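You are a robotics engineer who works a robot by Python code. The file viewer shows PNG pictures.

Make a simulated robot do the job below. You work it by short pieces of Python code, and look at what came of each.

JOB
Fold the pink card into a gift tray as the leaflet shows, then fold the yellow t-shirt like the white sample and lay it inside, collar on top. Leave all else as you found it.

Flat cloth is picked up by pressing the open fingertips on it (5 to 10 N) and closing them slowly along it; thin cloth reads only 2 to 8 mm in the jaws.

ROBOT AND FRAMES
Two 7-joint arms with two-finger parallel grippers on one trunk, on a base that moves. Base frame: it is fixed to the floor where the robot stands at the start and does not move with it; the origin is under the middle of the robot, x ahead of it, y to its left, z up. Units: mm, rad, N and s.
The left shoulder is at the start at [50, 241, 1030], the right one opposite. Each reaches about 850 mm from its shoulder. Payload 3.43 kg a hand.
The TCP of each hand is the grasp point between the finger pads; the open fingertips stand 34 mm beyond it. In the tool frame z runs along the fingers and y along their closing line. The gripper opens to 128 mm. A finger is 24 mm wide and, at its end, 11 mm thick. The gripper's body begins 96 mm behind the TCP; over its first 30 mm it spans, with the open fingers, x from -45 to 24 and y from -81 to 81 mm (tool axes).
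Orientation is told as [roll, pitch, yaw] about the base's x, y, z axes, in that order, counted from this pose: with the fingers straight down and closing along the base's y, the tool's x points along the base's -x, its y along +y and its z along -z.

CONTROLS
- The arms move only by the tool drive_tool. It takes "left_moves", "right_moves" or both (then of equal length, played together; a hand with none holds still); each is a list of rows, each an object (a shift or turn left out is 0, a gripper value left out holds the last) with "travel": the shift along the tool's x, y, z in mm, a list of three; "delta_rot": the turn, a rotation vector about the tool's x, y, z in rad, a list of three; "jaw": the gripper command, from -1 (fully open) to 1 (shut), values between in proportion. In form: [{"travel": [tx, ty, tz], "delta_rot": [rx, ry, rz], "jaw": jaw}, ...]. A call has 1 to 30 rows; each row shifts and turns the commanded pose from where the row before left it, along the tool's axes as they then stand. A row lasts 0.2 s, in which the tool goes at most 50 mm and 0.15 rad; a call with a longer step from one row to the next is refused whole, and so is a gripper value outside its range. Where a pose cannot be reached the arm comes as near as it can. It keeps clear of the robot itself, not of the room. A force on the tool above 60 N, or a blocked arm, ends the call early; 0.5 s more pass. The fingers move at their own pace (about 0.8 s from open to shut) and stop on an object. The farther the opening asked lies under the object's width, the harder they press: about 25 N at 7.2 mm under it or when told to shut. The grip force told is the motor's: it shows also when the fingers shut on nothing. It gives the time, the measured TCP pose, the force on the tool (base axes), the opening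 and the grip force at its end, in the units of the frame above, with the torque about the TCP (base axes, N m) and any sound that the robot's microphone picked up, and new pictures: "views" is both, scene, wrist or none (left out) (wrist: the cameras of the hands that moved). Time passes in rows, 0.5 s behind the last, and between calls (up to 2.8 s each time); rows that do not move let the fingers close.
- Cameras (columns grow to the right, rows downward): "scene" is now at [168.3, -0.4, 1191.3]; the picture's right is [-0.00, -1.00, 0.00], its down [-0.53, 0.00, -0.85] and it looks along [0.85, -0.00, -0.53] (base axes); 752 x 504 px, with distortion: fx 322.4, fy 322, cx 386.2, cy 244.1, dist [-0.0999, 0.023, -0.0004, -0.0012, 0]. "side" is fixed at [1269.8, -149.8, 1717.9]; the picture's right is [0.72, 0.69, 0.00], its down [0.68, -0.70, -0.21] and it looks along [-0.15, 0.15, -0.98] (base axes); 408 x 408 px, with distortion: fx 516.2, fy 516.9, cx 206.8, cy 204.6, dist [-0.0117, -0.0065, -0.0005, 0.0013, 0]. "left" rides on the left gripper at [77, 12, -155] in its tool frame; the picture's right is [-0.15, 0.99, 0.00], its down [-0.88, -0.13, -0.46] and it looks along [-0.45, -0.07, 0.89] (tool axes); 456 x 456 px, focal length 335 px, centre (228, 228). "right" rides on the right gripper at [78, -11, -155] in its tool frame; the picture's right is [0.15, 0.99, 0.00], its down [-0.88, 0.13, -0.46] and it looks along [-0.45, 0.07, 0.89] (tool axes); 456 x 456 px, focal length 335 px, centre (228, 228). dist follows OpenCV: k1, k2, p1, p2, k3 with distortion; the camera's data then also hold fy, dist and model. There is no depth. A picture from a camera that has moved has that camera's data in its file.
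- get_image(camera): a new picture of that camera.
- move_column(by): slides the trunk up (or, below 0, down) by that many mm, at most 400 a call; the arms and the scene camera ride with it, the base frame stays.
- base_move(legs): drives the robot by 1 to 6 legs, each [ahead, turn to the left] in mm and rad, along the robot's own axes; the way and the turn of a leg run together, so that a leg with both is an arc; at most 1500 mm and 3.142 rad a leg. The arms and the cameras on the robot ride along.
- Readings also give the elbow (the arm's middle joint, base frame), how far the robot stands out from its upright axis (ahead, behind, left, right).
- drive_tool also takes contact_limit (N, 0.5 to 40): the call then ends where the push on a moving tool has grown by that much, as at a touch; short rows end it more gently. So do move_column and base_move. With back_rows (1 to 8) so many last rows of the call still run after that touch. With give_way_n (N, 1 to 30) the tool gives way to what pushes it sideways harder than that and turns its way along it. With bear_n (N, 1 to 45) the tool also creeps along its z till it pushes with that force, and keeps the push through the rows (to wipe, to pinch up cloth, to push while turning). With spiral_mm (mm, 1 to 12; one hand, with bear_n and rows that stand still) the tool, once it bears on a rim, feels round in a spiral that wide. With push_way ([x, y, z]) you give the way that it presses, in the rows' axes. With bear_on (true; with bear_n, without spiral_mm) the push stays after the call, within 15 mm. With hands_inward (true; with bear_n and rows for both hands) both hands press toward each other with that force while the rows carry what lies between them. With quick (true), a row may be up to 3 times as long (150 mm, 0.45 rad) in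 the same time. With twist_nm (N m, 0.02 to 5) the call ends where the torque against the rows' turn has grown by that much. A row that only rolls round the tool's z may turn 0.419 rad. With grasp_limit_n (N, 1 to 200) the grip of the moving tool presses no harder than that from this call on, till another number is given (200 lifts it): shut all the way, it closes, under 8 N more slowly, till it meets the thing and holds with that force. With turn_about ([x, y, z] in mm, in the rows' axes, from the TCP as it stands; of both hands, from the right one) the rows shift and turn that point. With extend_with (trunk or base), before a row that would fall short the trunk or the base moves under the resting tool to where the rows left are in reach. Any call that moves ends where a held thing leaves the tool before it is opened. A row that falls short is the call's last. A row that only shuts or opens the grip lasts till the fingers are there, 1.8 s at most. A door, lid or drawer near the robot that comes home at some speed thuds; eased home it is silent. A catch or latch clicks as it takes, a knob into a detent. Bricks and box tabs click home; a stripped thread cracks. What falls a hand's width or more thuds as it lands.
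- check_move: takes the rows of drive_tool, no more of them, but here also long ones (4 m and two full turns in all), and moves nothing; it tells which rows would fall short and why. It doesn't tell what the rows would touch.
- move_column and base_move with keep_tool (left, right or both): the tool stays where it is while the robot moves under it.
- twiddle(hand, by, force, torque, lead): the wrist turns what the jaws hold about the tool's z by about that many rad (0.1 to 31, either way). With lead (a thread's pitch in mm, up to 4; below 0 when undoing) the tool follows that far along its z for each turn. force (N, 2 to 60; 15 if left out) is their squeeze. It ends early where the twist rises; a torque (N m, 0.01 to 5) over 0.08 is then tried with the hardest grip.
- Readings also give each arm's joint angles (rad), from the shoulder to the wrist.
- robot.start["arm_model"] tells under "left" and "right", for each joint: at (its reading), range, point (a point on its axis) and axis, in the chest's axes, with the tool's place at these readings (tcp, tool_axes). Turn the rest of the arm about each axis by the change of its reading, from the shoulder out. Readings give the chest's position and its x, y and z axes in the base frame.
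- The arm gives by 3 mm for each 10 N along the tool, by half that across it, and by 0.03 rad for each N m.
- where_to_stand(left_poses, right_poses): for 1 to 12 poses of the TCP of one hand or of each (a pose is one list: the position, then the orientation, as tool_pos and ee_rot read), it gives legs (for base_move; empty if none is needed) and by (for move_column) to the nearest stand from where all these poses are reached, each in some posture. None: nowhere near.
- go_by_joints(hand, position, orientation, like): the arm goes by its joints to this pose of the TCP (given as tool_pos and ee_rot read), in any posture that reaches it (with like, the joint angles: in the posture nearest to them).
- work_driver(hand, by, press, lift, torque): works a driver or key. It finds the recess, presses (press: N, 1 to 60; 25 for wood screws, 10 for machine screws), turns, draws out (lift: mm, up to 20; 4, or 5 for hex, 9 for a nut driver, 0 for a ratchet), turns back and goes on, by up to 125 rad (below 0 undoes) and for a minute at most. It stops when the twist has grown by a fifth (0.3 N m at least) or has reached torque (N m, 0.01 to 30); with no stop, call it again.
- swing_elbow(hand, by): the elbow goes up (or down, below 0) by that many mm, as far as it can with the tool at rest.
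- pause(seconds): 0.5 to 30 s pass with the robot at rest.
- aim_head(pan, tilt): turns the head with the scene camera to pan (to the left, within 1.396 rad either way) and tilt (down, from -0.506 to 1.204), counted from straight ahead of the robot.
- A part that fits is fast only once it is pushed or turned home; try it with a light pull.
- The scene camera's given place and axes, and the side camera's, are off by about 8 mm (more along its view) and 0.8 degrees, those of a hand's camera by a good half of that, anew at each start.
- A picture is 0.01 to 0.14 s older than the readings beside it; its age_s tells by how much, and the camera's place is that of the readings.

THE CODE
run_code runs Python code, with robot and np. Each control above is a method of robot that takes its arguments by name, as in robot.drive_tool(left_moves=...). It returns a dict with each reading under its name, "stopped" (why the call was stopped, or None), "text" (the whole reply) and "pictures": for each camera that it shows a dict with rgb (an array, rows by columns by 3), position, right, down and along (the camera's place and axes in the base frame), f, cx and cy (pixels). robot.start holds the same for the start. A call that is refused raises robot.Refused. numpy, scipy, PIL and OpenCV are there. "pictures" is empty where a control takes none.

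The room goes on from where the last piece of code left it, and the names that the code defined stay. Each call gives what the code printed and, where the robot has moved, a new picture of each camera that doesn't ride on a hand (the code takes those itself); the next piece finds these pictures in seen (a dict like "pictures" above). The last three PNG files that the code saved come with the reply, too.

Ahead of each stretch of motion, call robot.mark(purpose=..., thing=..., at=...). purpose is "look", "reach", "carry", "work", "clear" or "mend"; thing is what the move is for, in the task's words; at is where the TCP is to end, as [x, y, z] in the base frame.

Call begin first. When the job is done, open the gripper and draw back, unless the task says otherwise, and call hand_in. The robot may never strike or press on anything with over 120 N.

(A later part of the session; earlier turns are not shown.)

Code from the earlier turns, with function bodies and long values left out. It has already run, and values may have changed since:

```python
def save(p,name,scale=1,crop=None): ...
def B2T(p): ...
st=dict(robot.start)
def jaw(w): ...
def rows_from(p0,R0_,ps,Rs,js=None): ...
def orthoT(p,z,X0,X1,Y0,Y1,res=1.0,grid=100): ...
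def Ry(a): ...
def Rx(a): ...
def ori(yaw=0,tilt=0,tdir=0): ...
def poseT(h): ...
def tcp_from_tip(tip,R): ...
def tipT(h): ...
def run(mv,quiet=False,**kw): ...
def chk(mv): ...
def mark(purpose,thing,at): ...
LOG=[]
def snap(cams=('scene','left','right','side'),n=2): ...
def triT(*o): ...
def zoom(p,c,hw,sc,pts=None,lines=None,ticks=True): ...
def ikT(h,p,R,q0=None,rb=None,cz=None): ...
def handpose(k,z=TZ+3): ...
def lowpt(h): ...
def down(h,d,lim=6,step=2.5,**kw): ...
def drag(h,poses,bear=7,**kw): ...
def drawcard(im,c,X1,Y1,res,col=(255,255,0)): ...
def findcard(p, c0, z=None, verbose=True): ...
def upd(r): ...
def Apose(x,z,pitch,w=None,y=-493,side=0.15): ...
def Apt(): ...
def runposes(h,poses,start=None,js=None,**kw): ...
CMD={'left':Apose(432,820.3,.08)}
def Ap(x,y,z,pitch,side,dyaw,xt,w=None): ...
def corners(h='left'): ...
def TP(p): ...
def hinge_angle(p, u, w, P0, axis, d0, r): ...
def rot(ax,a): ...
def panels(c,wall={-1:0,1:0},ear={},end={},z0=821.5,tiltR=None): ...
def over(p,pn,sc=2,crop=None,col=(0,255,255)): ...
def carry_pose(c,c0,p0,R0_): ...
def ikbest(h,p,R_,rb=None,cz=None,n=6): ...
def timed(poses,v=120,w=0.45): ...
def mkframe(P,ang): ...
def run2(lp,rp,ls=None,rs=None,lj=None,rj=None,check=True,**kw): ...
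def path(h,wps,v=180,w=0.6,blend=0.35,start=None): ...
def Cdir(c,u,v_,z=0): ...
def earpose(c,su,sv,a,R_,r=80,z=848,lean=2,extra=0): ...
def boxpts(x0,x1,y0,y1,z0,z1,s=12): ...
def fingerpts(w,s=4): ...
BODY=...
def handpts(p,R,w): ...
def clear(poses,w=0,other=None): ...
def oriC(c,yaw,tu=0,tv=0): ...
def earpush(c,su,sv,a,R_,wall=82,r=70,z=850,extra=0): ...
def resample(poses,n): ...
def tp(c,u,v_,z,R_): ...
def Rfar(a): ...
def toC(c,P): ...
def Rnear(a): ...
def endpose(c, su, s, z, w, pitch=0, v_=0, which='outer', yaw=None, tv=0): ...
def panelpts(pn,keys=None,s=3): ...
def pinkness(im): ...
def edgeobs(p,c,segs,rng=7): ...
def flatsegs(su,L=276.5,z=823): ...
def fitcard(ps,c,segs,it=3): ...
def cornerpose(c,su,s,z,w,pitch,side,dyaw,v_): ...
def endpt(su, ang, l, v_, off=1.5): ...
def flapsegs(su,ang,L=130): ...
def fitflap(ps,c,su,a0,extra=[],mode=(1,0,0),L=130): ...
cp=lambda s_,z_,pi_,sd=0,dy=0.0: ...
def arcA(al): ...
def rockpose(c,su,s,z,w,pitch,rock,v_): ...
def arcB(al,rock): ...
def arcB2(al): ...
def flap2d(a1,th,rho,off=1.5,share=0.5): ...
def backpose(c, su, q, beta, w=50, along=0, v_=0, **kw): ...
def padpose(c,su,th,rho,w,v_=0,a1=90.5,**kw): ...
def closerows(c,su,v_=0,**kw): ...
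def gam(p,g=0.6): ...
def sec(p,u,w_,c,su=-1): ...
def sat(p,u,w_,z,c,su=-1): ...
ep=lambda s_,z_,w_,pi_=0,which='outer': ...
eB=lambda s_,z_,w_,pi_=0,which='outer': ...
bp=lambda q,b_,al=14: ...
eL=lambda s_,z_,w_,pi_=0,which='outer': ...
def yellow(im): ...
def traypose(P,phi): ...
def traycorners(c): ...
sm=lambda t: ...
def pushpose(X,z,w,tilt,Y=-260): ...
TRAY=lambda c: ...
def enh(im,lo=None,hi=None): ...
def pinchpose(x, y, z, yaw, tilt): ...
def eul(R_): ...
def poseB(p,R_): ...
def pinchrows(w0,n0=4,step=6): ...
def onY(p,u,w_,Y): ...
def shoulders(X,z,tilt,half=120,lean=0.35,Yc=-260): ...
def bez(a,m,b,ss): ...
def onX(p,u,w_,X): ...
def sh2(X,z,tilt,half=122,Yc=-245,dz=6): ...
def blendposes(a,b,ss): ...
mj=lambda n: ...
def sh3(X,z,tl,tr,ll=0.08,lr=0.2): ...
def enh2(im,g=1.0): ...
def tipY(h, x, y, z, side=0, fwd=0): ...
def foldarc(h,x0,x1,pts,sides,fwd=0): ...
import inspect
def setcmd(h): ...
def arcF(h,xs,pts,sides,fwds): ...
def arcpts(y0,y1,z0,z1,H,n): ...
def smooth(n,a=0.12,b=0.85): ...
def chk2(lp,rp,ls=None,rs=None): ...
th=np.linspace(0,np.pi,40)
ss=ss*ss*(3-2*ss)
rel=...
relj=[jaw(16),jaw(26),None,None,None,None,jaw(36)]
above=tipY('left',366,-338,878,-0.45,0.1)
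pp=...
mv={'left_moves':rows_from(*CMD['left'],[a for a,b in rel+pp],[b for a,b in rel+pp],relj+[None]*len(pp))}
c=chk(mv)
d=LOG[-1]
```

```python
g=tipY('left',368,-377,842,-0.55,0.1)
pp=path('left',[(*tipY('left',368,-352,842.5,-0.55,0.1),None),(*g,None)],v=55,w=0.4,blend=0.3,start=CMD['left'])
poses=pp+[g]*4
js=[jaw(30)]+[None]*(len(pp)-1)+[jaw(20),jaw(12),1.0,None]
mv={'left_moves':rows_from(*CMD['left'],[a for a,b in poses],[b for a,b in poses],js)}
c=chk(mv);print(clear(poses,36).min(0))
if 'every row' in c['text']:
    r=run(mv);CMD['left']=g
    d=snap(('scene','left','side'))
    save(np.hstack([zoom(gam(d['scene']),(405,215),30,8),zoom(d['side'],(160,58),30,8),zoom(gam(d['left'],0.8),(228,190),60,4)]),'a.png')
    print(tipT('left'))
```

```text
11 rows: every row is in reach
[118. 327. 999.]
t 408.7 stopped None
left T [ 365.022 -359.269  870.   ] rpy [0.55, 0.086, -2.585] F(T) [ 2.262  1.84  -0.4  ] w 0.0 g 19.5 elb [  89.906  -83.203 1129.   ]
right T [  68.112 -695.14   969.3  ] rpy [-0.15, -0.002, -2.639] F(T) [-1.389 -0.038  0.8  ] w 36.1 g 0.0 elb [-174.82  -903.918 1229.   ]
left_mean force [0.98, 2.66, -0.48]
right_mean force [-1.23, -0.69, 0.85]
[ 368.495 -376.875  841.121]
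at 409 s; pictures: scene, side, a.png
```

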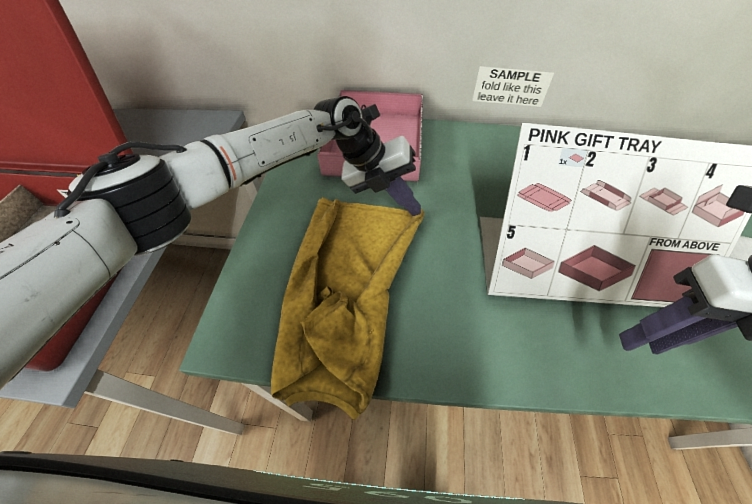

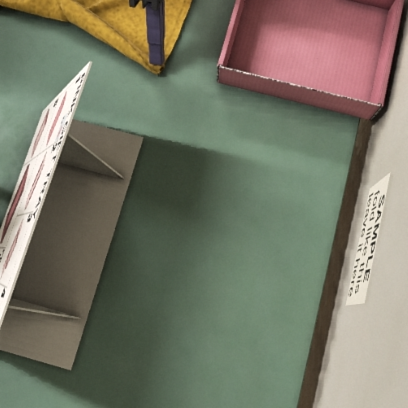

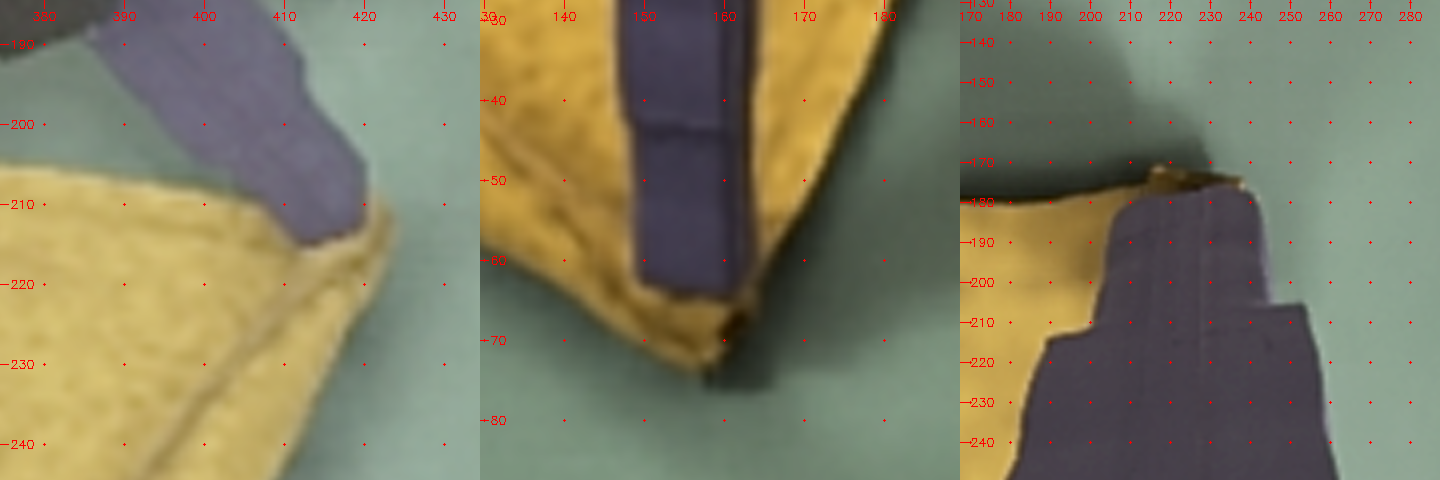

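```python
poses=[tipY('left',x,y,z,s,f) for x,y,z,s,f in [(368,-376,845,-0.53,0.1),(368,-376,849,-0.48,0.11),(368,-379,852,-0.39,0.13),(367,-384,852,-0.28,0.16),(366,-390,848,-0.18,0.18),(366,-393,840,-0.13,0.19),(366,-394,834,-0.12,0.19)]]
js=[jaw(44)]+[None]*6
mv={'left_moves':rows_from(*CMD['left'],[a for a,b in poses],[b for a,b in poses],js)}
c=chk(mv);print(clear(poses,44).min(0))
if 'every row' in c['text']:
    mark('mend','yellow t-shirt, right hem corner',poses[-1][0])
    r=run(mv);CMD['left']=poses[-1]
    d=snap(('scene','left','side'))
    save(np.hstack([zoom(gam(d['scene']),(410,215),30,8),zoom(d['side'],(160,58),30,8),zoom(gam(d['left'],0.8),(228,190),60,4)]),'a.png')
    print(tipT('left'),lowpt('left')[:2])
```

```text
7 rows: every row is in reach
[ 58. 355. 999.]
t 410.5 stopped None
left T [ 359.728 -389.548  866.7  ] rpy [0.122, 0.187, -2.616] F(T) [ 0.917 -0.616 -0.3  ] w 43.8 g 0.1 elb [  94.314 -168.845 1163.   ]
right T [  68.112 -695.14   969.3  ] rpy [-0.15, -0.002, -2.639] F(T) [-1.349 -0.173  0.6  ] w 36.1 g 0.0 elb [-174.82  -903.918 1230.   ]
[ 366.102 -393.53   833.541] [[ 354.256 -361.156  827.376]
 [ 354.276 -372.077  828.691]]
at 410 s; pictures: scene, side, a.png
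```

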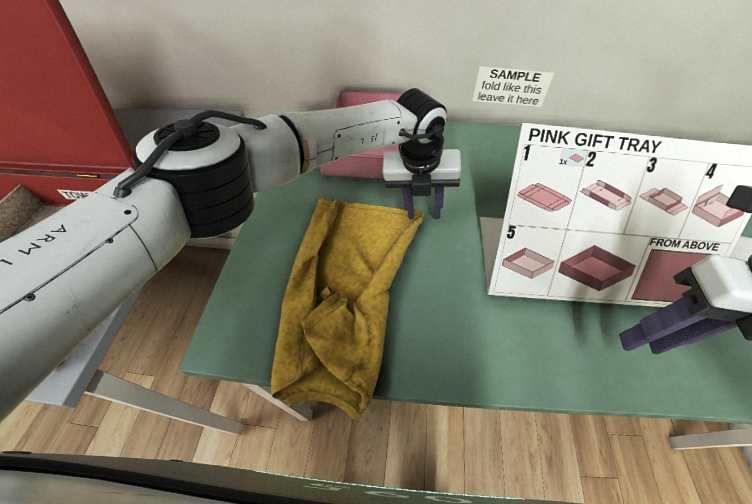

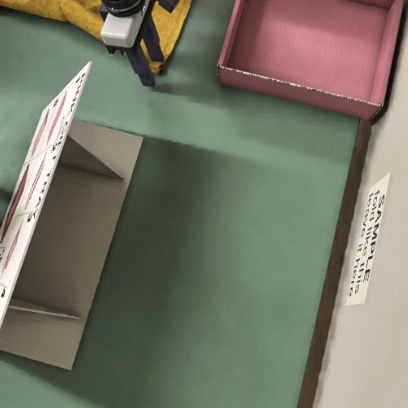

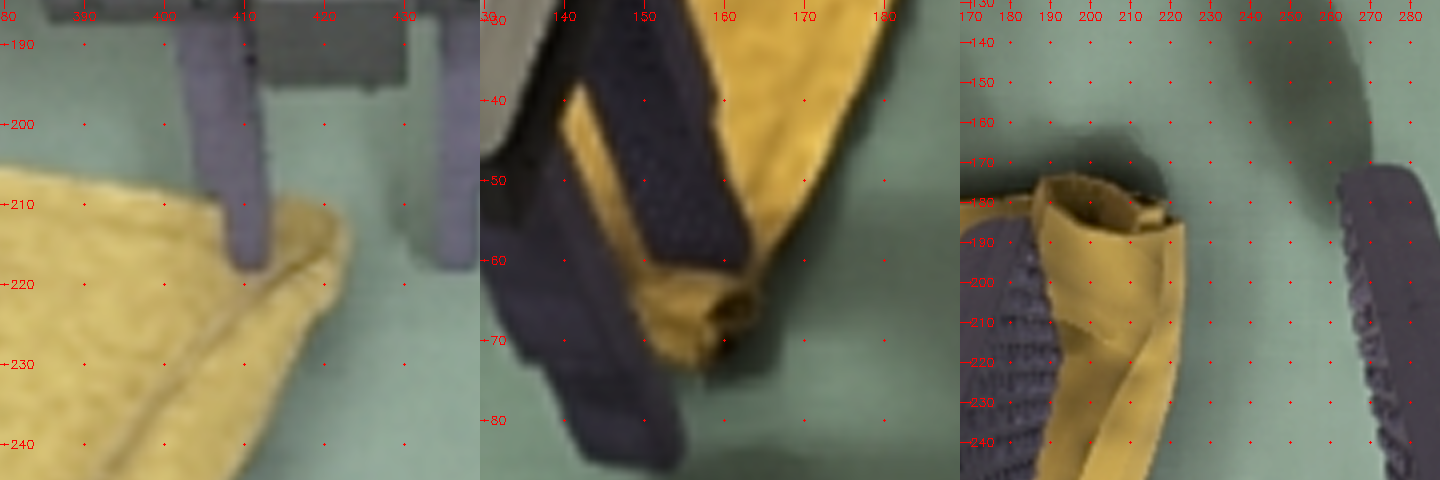

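```python
poses=[tipY('left',x,y,z,s,f) for x,y,z,s,f in [(366,-394,831.5,-0.12,0.19),(366,-393,830,-0.11,0.19),(366,-391,829,-0.1,0.19),(366,-389,828,-0.1,0.19),(366,-387,827,-0.1,0.19),(366,-386,826.5,-0.1,0.19)]]
poses+=[poses[-1]]*2
js=[None,jaw(34),jaw(24),jaw(14),1.0,None,None,None]
r=runposes('left',poses,start=CMD['left'],js=js);CMD['left']=poses[-1]
d=snap(('scene','left','side'))
save(np.hstack([zoom(gam(d['scene']),(410,215),30,8),zoom(d['side'],(160,58),30,8),zoom(gam(d['left'],0.8),(228,190),60,4)]),'a.png')
print(tipT('left'),lowpt('left')[:2])
```

```text
t 412.1 stopped None
left T [ 359.091 -383.841  860.1  ] rpy [0.106, 0.188, -2.62] F(T) [-0.409 -1.372  1.5  ] w 4.8 g 4.2 elb [  94.794 -167.968 1160.   ]
right T [  67.889 -695.132  969.3  ] rpy [-0.15, -0.002, -2.639] F(T) [-1.165 -0.046  0.4  ] w 36.1 g 0.1 elb [-174.82  -903.918 1229.   ]
left_mean force [0.37, -1.31, 1.57]
right_mean force [-0.94, -0.6, 0.45]
[ 365.483 -387.307  826.887] [[ 353.687 -374.222  823.251]
 [ 353.695 -385.163  824.394]]
at 412 s; pictures: scene, side, a.png
```

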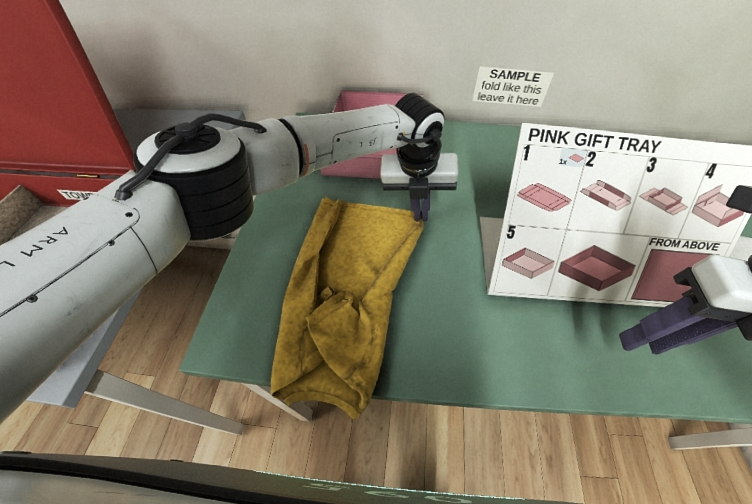

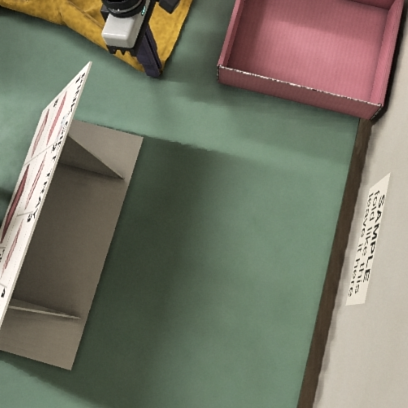

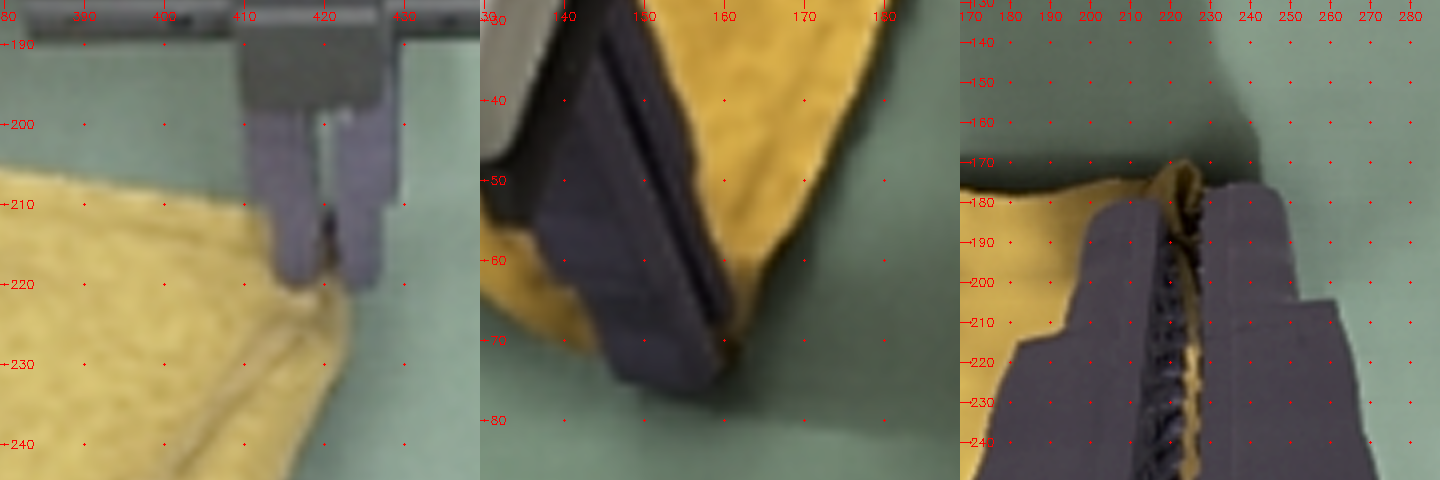

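```python
pts=[(-386+116*((1-np.cos(t))/2*0.85+0.15*t/np.pi), 827+(838-827)*t/np.pi+40*np.sin(t)) for t in th]
arcRH=timed(arcF('left',366+13*ss,pts,-0.1-0.35*ss,0.19-0.14*ss),v=90,w=0.4)
mv={'left_moves':rows_from(*CMD['left'],[a for a,b in arcRH],[b for a,b in arcRH])}
c=chk(mv)
if 'every row' in c['text']:
    mark('work','yellow t-shirt, right side',arcRH[-1][0])
    r=run(mv);CMD['left']=arcRH[-1]
    d=snap(('scene','left','side'))
    save(gam(d['left'],0.8),'a.png',1.5)
    save(np.hstack([orthoT(d['scene'],824,-100,500,-560,-60,0.7,50),orthoT(d['side'],824,-100,500,-560,-60,0.7,50)]),'b.png')
    print(tipT('left'))
```

```text
11 rows: every row is in reach
t 414.8 stopped None
left T [ 377.022 -254.907  867.1  ] rpy [0.45, 0.042, -2.62] F(T) [ 1.591  1.865 -0.7  ] w 4.4 g 3.5 elb [  88.757  -54.071 1141.   ]
right T [  68.112 -695.14   969.3  ] rpy [-0.15, -0.002, -2.639] F(T) [-0.487  0.152  0.8  ] w 36.1 g 0.0 elb [-174.82  -903.918 1229.   ]
[ 378.612 -269.666  836.512]
at 415 s; pictures: scene, side, a.png, b.png
```

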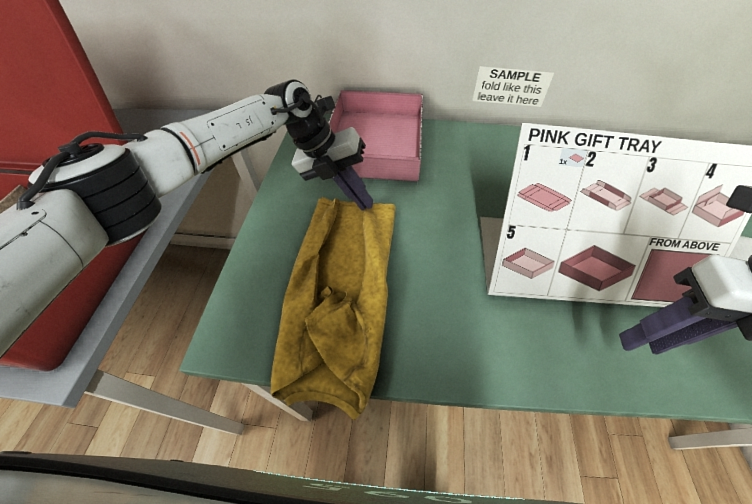

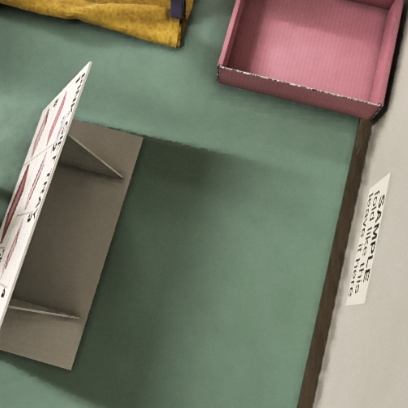

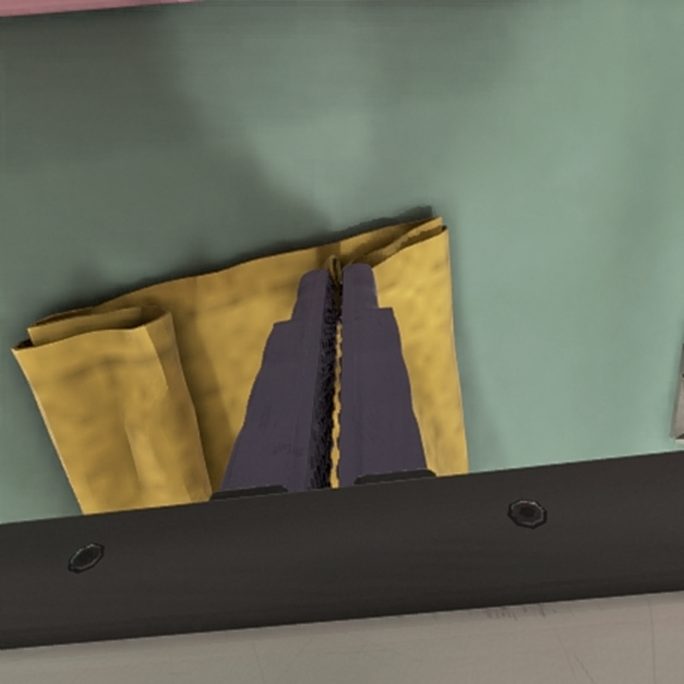

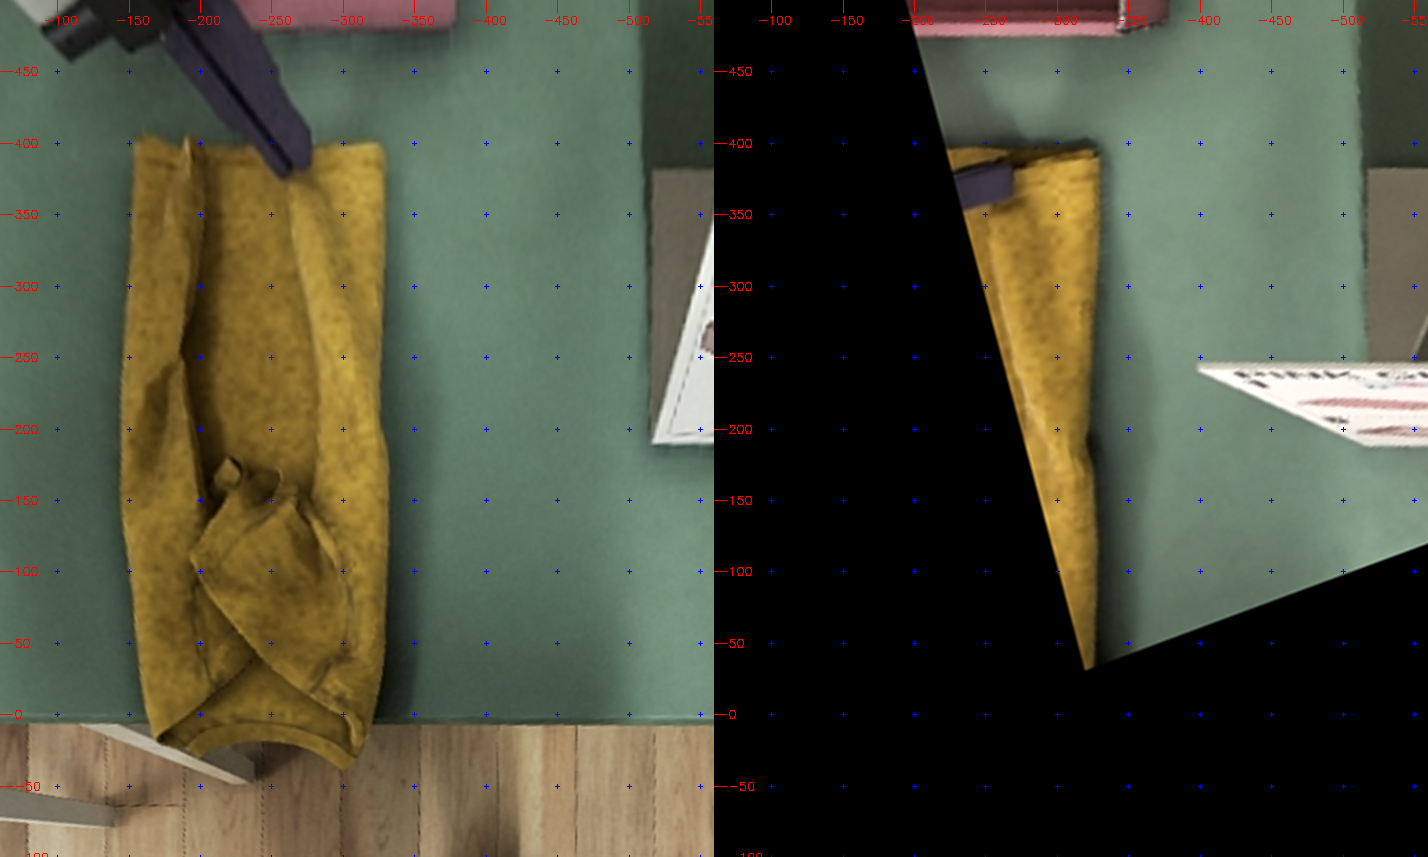

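```python
print(BODY.min(0),BODY.max(0))
for h in('left','right'):
    m=robot.start['arm_model'][h]
    js=m['joints'] if isinstance(m,dict) and 'joints' in m else m
    try: print(h,[j['range'] for j in js])
    except Exception as e: print(h,m.keys())
print({k:v for k,v in st.items() if 'joint' in k or 'stand' in k or 'chest' in k})
d=LOG[-1]
save(zoom(gam(d['scene']),(320,385),60,8),'a.png')
```

```text
[ -47.918  -83.    -335.   ] [ 98.  83. -96.]
left dict_keys(['at', 'range', 'point', 'axis', 'slides', 'tcp', 'tool_axes'])
right dict_keys(['at', 'range', 'point', 'axis', 'slides', 'tcp', 'tool_axes'])
{'left_joint angles': [1.278, 0.255, -1.443, 0.66, -1.361, 1.178, 0.295], 'right_joint angles': [2.035, 1.538, -2.133, 2.225, -1.499, 1.393, 0.668], 'stands out': [720.0, 280.0, 360.0, 610.0], 'chest position': [323.2, -150.2, 1226.8], 'chest axes': [[0.8773, 0.4799, 0.0], [-0.4799, 0.8773, 0.0], [0.0, 0.0, 1.0]], "left joints allow a turn about the tool's z of": [3.316, -2.793], "right joints allow a turn about the tool's z of": [2.269, -3.665]}
at 415 s; pictures: a.png
```

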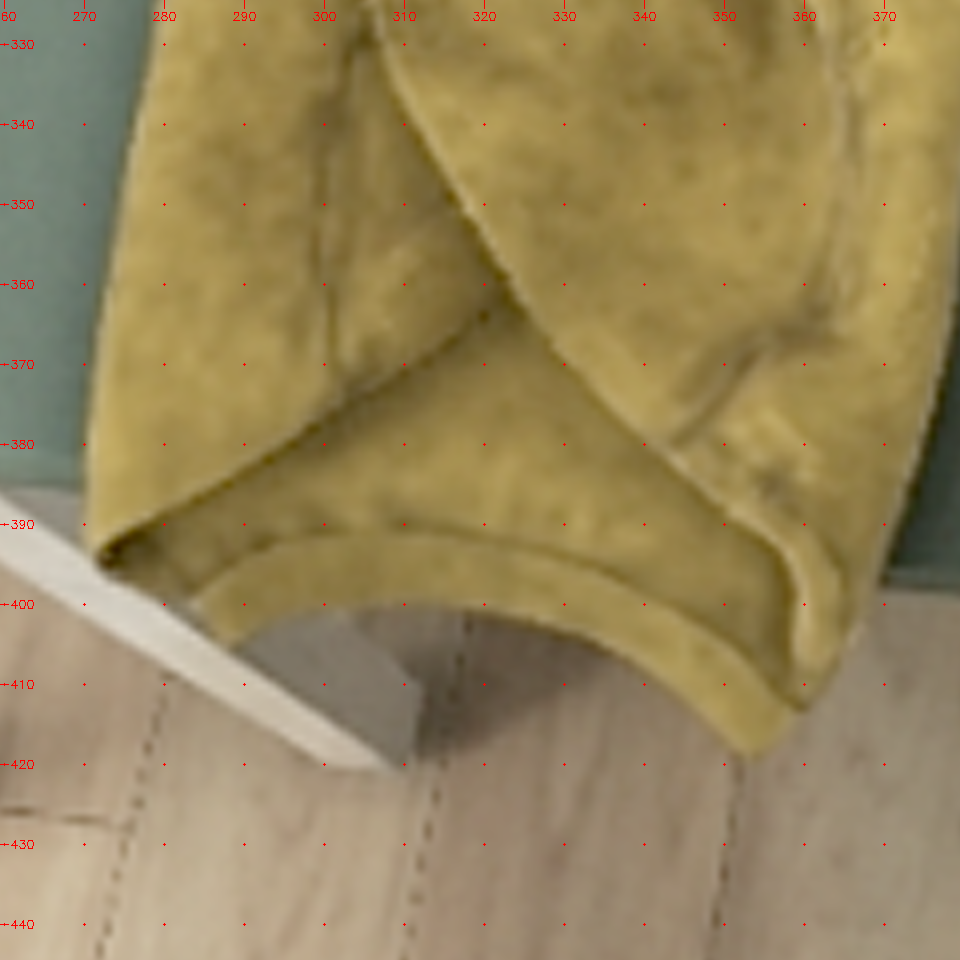

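```python
def endp(h,x,y,z,tilt,lean,out=True):
    # closing line along X; tilt>0 fingers point away from robot; lean>0 hand leans outward; out: camera on the outer side
    if h=='left': R_=Ry(-tilt)@Rx(-lean)@ori(-np.pi/2 if out else np.pi/2)
    else: R_=Ry(-tilt)@Rx(lean)@ori(np.pi/2 if out else -np.pi/2)
    return tcp_from_tip([x,y,z],R_),R_
print(endp('left',0,0,0,0.2,0.1)[1].round(2)); print(endp('right',0,0,0,0.2,0.1)[1].round(2))
def seq(h,y,lean,t0,out,x0):
    return [endp(h,120,y+(30 if h=='left' else -60),930,0,lean,out),endp(h,x0+10,y,880,t0,lean,out),endp(h,x0,y,826,t0,lean,out),endp(h,10,y,930,t0,lean,out),endp(h,20,y,1030,t0,lean,out),endp(h,120,y,1000,-0.2,lean,out),endp(h,190,y,900,-0.3,lean,out),endp(h,215,y,850,-0.35,lean,out),endp(h,245,y,850,-0.35,lean,out)]
for out,lean,t0 in ((True,0.05,0),(True,0.1,0),(True,0.15,0),(True,0.15,-0.1),(False,0.3,0),(False,0.3,-0.1)):
    L=seq('left',-178,lean,t0,out,0);R_=seq('right',-306,lean,t0,out,-6)
    print(out,lean,t0,clear([L[2]],40,other=(*R_[2],40))[0]);chk2(L,R_)
```

```text
[[ 0.02  0.98  0.2 ]
 [ 1.    0.   -0.1 ]
 [-0.1   0.2  -0.98]]
[[ 0.02 -0.98  0.2 ]
 [-1.    0.    0.1 ]
 [-0.1  -0.2  -0.98]]
True 0.05 0 [341. 287.  51.]
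9 rows: left hand would fall short: row 4, 5, 6 (row 4: joint 4, 7 at its end (1 is at the shoulder); short by 24.0 mm and 0.0 rad; another posture of the arm reaches the last pose; with extend_with the robot looks for a place from which the rows are in reach)
right hand would fall short: row 2, 3, 4, 5, 9 (row 2: the arm would meet the robot's body; short by 64.0 mm and 0.0 rad; the last pose is in reach with the trunk moved by -100.0 mm; with extend_with the robot looks for a place from which the rows are in reach)
True 0.1 0 [347. 278.  65.]
9 rows: left hand would fall short: row 4, 5 (row 4: joint 4, 7 at its end (1 is at the shoulder); short by 45.0 mm and 0.0 rad; another posture of the arm reaches the last pose; with extend_with the robot looks for a place from which the rows are in reach)
right hand would fall short: row 2, 3, 4, 9 (row 2: the arm would meet the robot's body; short by 57.0 mm and 0.0 rad; the last pose is in reach with the trunk moved by -50.0 mm; with extend_with the robot looks for a place from which the rows are in reach)
True 0.15 0 [353. 268.  78.]
9 rows: left hand would fall short: row 4, 5 (row 4: joint 4, 7 at its end (1 is at the shoulder); short by 47.0 mm and 0.0 rad; another posture of the arm reaches the last pose; with extend_with the robot looks for a place from which the rows are in reach)
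right hand would fall short: row 2, 3, 4 (row 2: the arm would meet the robot's body; short by 50.0 mm and 0.0 rad; another posture of the arm reaches the last pose; with extend_with the robot looks for a place from which the rows are in reach)
True 0.15 -0.1 [346. 267.  78.]
9 rows: right hand would fall short: row 2, 3, 4 (row 2: the arm would meet the robot's body; short by 14.0 mm and 0.017 rad; another posture of the arm reaches the last pose; with extend_with the robot looks for a place from which the rows are in reach)
False 0.3 0 [363. 290.  47.]
9 rows: left hand would fall short: row 4, 5 (row 4: joint 4 at its end (1 is at the shoulder); short by 35.0 mm and 0.0 rad; another posture of the arm reaches the last pose; with extend_with the robot looks for a place from which the rows are in reach)
False 0.3 -0.1 [363. 290.  47.]
9 rows: every row is in reach
at 415 s; pictures: scene, side
```

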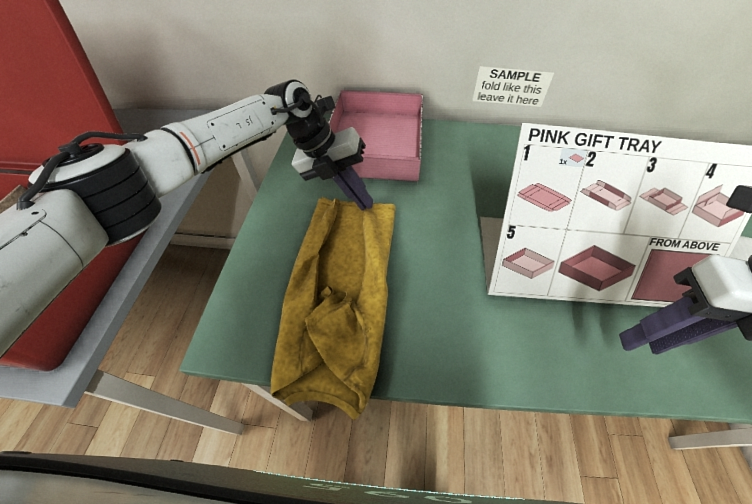

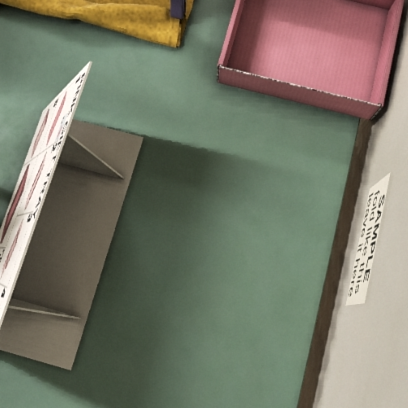

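```python
rel=[tipY('left',379,y,z,-0.45,0.05) for y,z in [(-269,838.5),(-268,839.5),(-267,840),(-263,840),(-256,840),(-248,842),(-241,852)]]
relj=[jaw(16),jaw(24),None,None,None,None,None]
for lean in (0.1,0.15,0.2):
    above=endp('left',382,-226,858,0,lean)
    pp=path('left',[(*tipY('left',378,-232,872,-0.38,0.03),None),(*above,None)],v=120,w=0.72,start=rel[-1])
    tail=[endp('left',383,-226,824,0,lean),endp('left',400,-226,832,0.1,lean),endp('left',422,-226,834,0.22,lean),endp('left',430,-226,860,0.25,lean)]
    poses=rel+pp+tail
    print(lean);chk({'left_moves':rows_from(*CMD['left'],[a for a,b in poses],[b for a,b in poses])})
for lean,t0,xo in ((0.08,0,55),(0.12,0,55),(0.15,-0.05,55)):
    L=seq('left',-178,lean,t0,True,xo);R_=seq('right',-306,lean,t0,True,xo-10)
    for S,h,y in((L,'left',-178),(R_,'right',-306)):
        S[3]=endp(h,45,y,930,-0.05,lean);S[4]=endp(h,35,y,1030,-0.1,lean)
    print(lean,t0);chk2(L,R_)
```

```text
0.1
25 rows: every row is in reach
0.15
25 rows: every row is in reach
0.2
25 rows: every row is in reach
0.08 0
9 rows: right hand would fall short: row 2, 3, 4, 9 (row 2: the arm would meet the robot's body; short by 21.0 mm and 0.0 rad; the last pose is in reach with the trunk moved by -50.0 mm; with extend_with the robot looks for a place from which the rows are in reach)
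0.12 0
9 rows: right hand would fall short: row 2, 3, 4 (row 2: the arm would meet the robot's body; short by 17.0 mm and 0.0 rad; another posture of the arm reaches the last pose; with extend_with the robot looks for a place from which the rows are in reach)
0.15 -0.05
9 rows: right hand would fall short: row 4, 5, 6 (row 4: joint 6, 7 at its end (1 is at the shoulder); short by 53.0 mm and 0.0 rad; another posture of the arm reaches the last pose; with extend_with the robot looks for a place from which the rows are in reach)
at 415 s; pictures: scene, side
```

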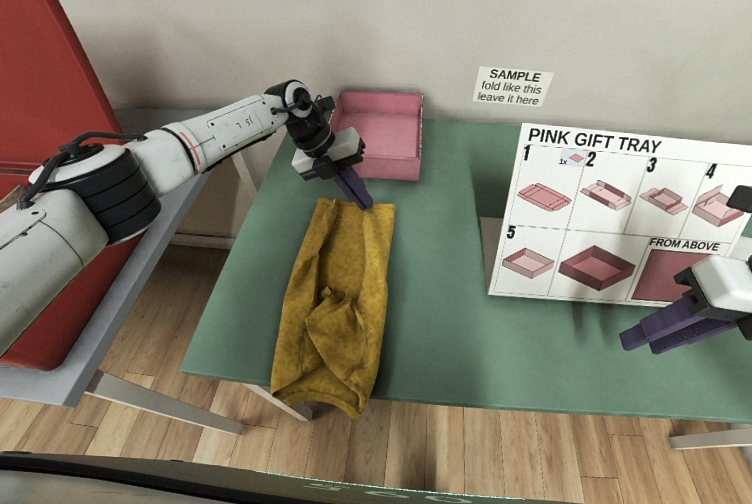

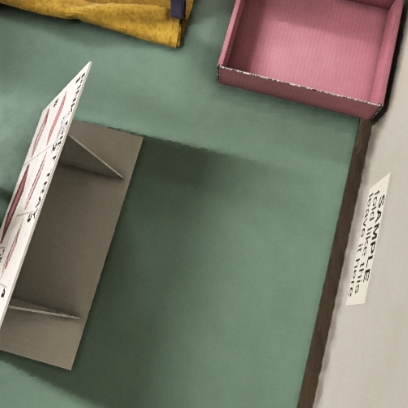

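```python
def seq2(h,y,lean,out,x0):
    return [endp(h,150,y+(30 if h=='left' else -80),930,0,lean,out),endp(h,x0+10,y,880,0,lean,out),endp(h,x0,y,826,0,lean,out),endp(h,50,y,930,-0.05,lean,out),endp(h,35,y,1030,-0.12,lean,out),endp(h,120,y,1000,-0.2,lean,out),endp(h,190,y,900,-0.3,lean,out),endp(h,215,y,850,-0.35,lean,out),endp(h,245,y,850,-0.35,lean,out)]
for ll,lr in ((0.08,0.12),(0.08,0.18),(0.12,0.18),(0.08,0.25)):
    L=seq2('left',-178,ll,True,55);R_=seq2('right',-306,lr,False,45)
    print(ll,lr,clear([L[2]],40,other=(*R_[2],40))[0],clear(R_,40).min(0));chk2(L,R_)
```

```text
0.08 0.12 [325. 282.  23.] [106. 436. 999.]
9 rows: every row is in reach
0.08 0.18 [325. 282.  34.] [100. 448. 999.]
9 rows: every row is in reach
0.12 0.18 [330. 274.  43.] [100. 448. 999.]
9 rows: every row is in reach
0.08 0.25 [325. 282.  47.] [ 93. 461. 999.]
9 rows: every row is in reach
at 415 s; pictures: scene, side
```

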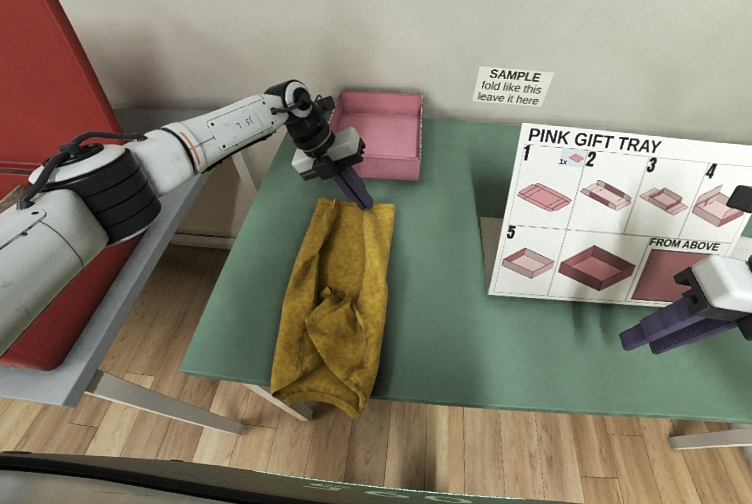

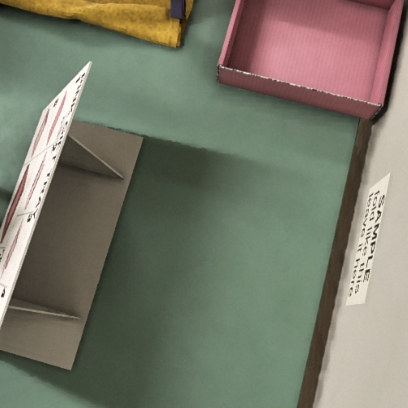

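```python
lean=0.1
above=endp('left',382,-226,856,0,lean)
pp=path('left',[(*tipY('left',378,-232,872,-0.38,0.03),None),(*above,None)],v=120,w=0.72,start=rel[-1])
js=relj+[None]*3+[jaw(32)]+[None]*(len(pp)-4)
mark('reach','yellow t-shirt, middle of the hem',above[0])
r=runposes('left',rel+pp,start=CMD['left'],js=js);CMD['left']=pp[-1]
d=snap(('scene','left','side'))
save(gam(d['left'],0.8),'a.png',1.5)
save(np.hstack([orthoT(d['scene'],824,-100,500,-560,-60,0.7,50),orthoT(d['side'],824,-100,500,-560,-60,0.7,50)]),'b.png')
save(orthoT(d['left'],824,300,480,-350,-130,0.3,20),'c.png')
print(tipT('left'))
```

```text
t 419.4 stopped None
left T [ 381.816 -222.417  888.6  ] rpy [-0.002, -0.098, -1.065] F(T) [-1.56   2.564 -1.9  ] w 32.6 g 0.0 elb [ 102.165 -102.457 1176.   ]
right T [  68.112 -695.14   969.3  ] rpy [-0.15, -0.002, -2.639] F(T) [-0.198  0.679  1.   ] w 36.1 g 0.0 elb [-174.82  -903.918 1229.   ]
[ 381.764 -225.744  854.763]
at 419 s; pictures: scene, side, a.png, b.png, c.png
```

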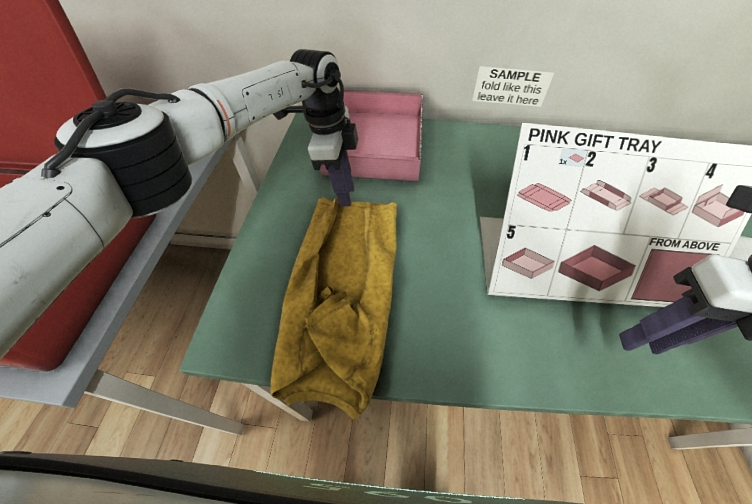

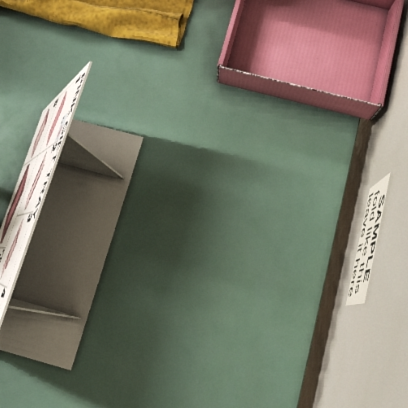

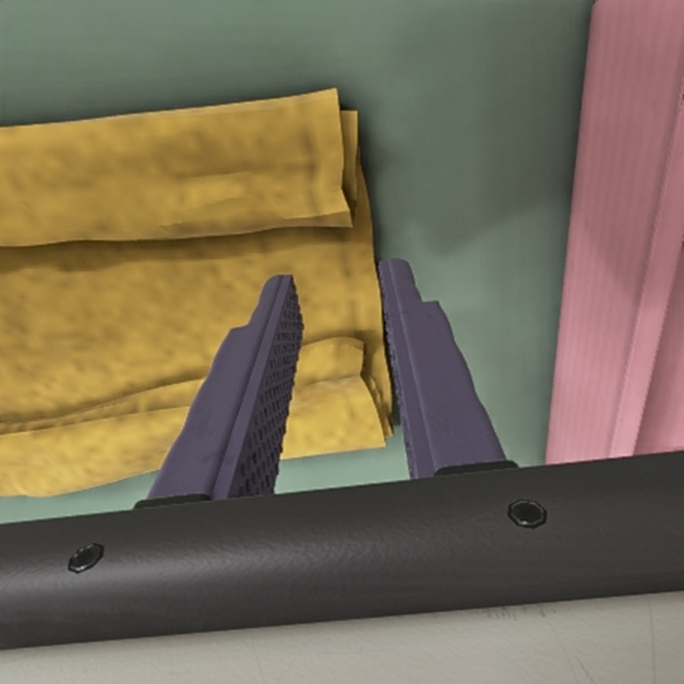

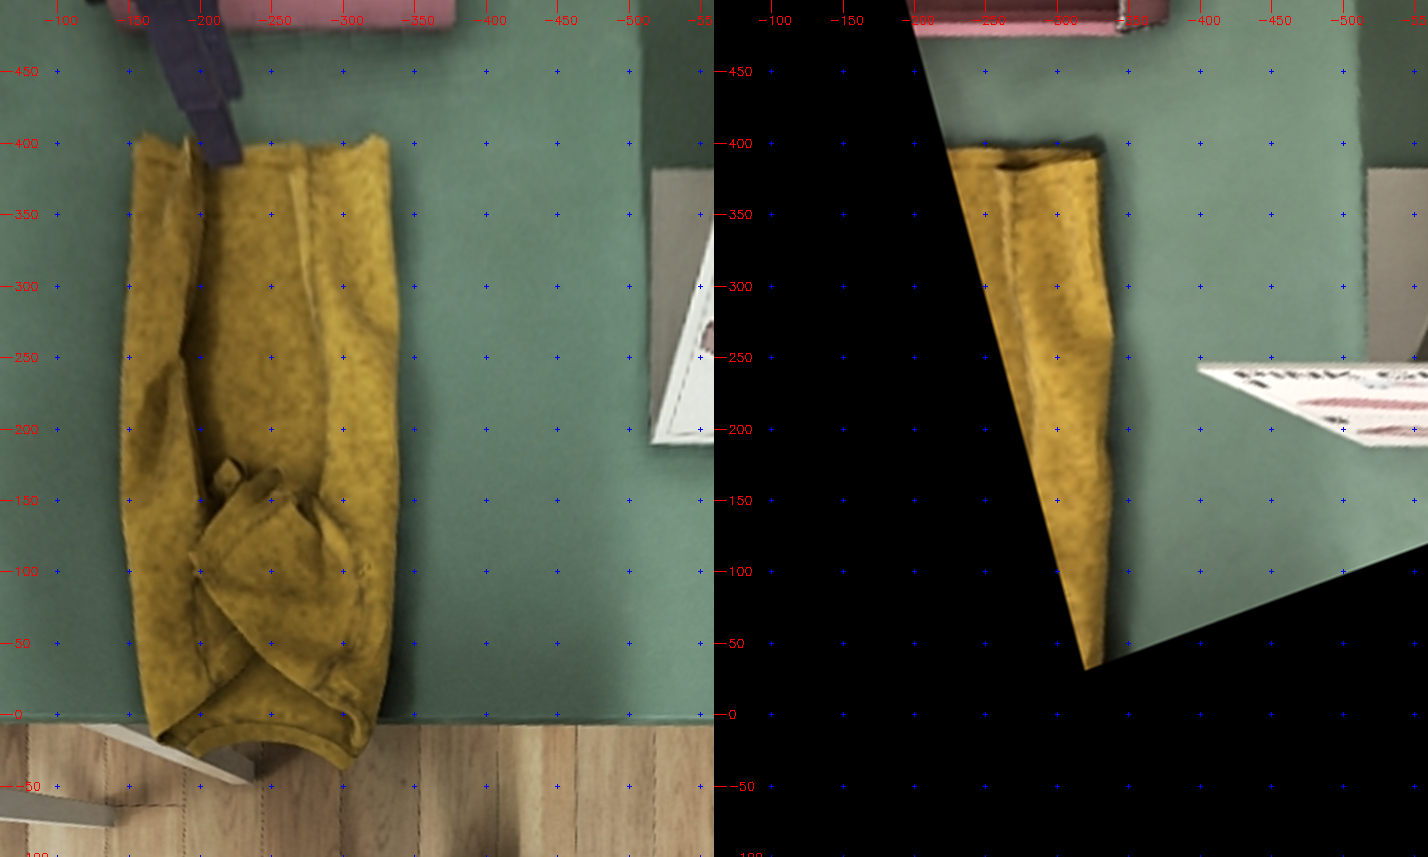

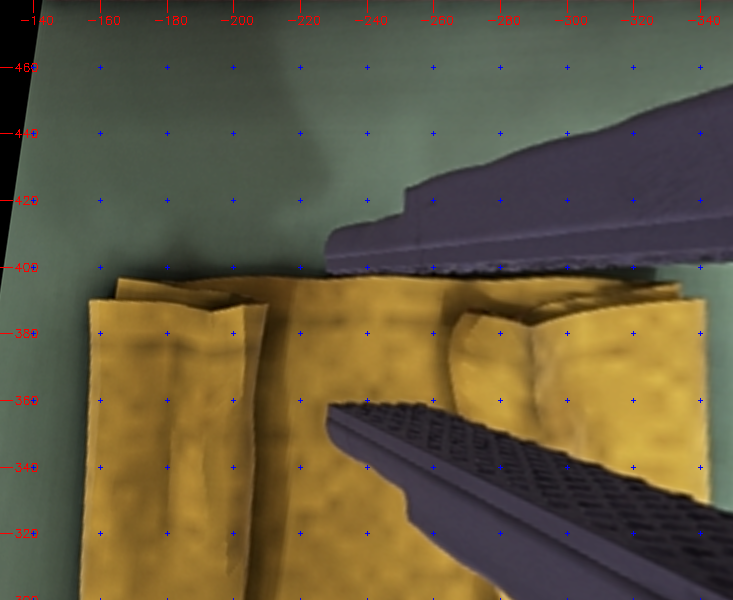

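```python
print(tipT('left'),st['left_grip_width'],st['t'])
g=endp('left',386,-233,828,0,0.1)
pp=timed(blendposes(CMD['left'],g,np.linspace(0,1,8)),v=70)
mv={'left_moves':rows_from(*CMD['left'],[a for a,b in pp],[b for a,b in pp])}
c=chk({'left_moves':mv['left_moves']+[{'travel':[0,0,6]}]})
if 'every row' in c['text']:
    mark('reach','yellow t-shirt, middle of the hem',g[0])
    r=run(mv,quiet=True);CMD['left']=g
    r=run({'left_moves':pinchrows(32,n0=3)},bear_n=7);setcmd('left')
    d=snap(('scene','left'))
    save(gam(d['left'],0.8),'a.png',1.5);print(tipT('left'))
```

```text
[ 381.764 -225.744  854.763] 32.6 419.4
5 rows: every row is in reach
  >> left hand out of reach, approached as far as the arm can: row 2 (row 2: the arm is stretched; short by 0.0 mm and 0.0 rad)
t 421.5 stopped None
left T [ 384.31  -229.939  857.1  ] rpy [0.0, -0.098, -1.066] F(T) [ 2.679 -1.353  2.6  ] w 32.3 g 0.1 elb [  96.172 -155.041 1158.   ]
right T [  67.841 -695.22   969.4  ] rpy [-0.15, -0.002, -2.639] F(T) [-0.271 -0.079 -0.3  ] w 36.1 g 0.1 elb [-174.82  -903.918 1230.   ]
left_mean force [2.36, -0.42, 0.88]
right_mean force [-0.18, -0.19, -0.27]
[ 384.323 -233.266  823.263]
at 421 s; pictures: scene, side, a.png
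```

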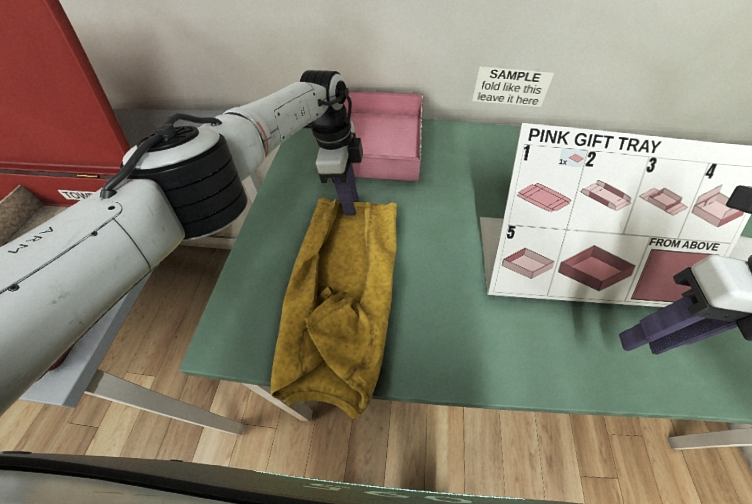

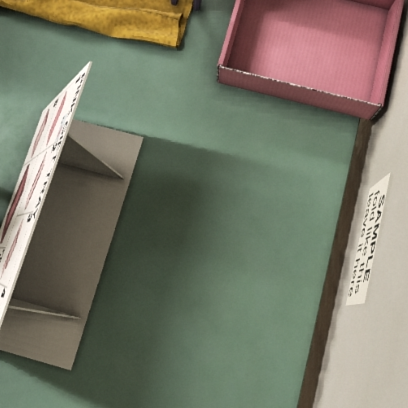

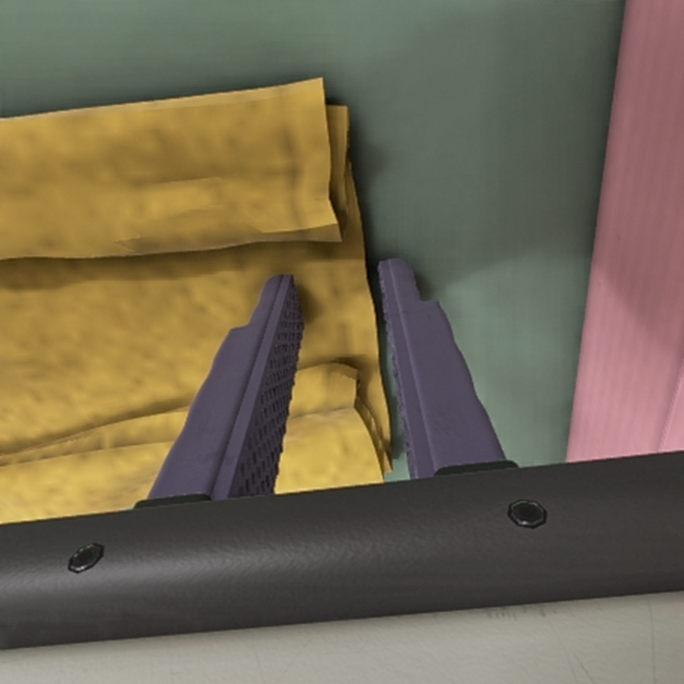

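```python
p0=poseT('left');t0=tipT('left')
g=endp('left',t0[0],t0[1],t0[2],0.035,0.1)
rows=rows_from(*p0,[g[0]],[g[1]])+pinchrows(32,n0=2)
r=run({'left_moves':rows},bear_n=7);setcmd('left')
d=snap(('scene','left'))
save(gam(d['left'],0.8),'a.png',1.5);print(tipT('left'))
```

```text
>> left hand out of reach, approached as far as the arm can: row 1 (row 1: joint 4 at its end (1 is at the shoulder); short by 1.0 mm and 0.017 rad)
t 421.9 stopped None
left T [ 384.581 -229.86   857.1  ] rpy [0.002, -0.098, -1.066] F(T) [ 1.115 -1.295  3.6  ] w 32.6 g 0.3 elb [  95.212 -156.795 1158.   ]
right T [  67.57  -695.299  969.3  ] rpy [-0.15, -0.002, -2.639] F(T) [-0.223  0.008 -0.2  ] w 36.1 g 0.0 elb [-174.82  -903.918 1230.   ]
[ 384.662 -233.186  823.263]
at 422 s; pictures: scene, side, a.png
```

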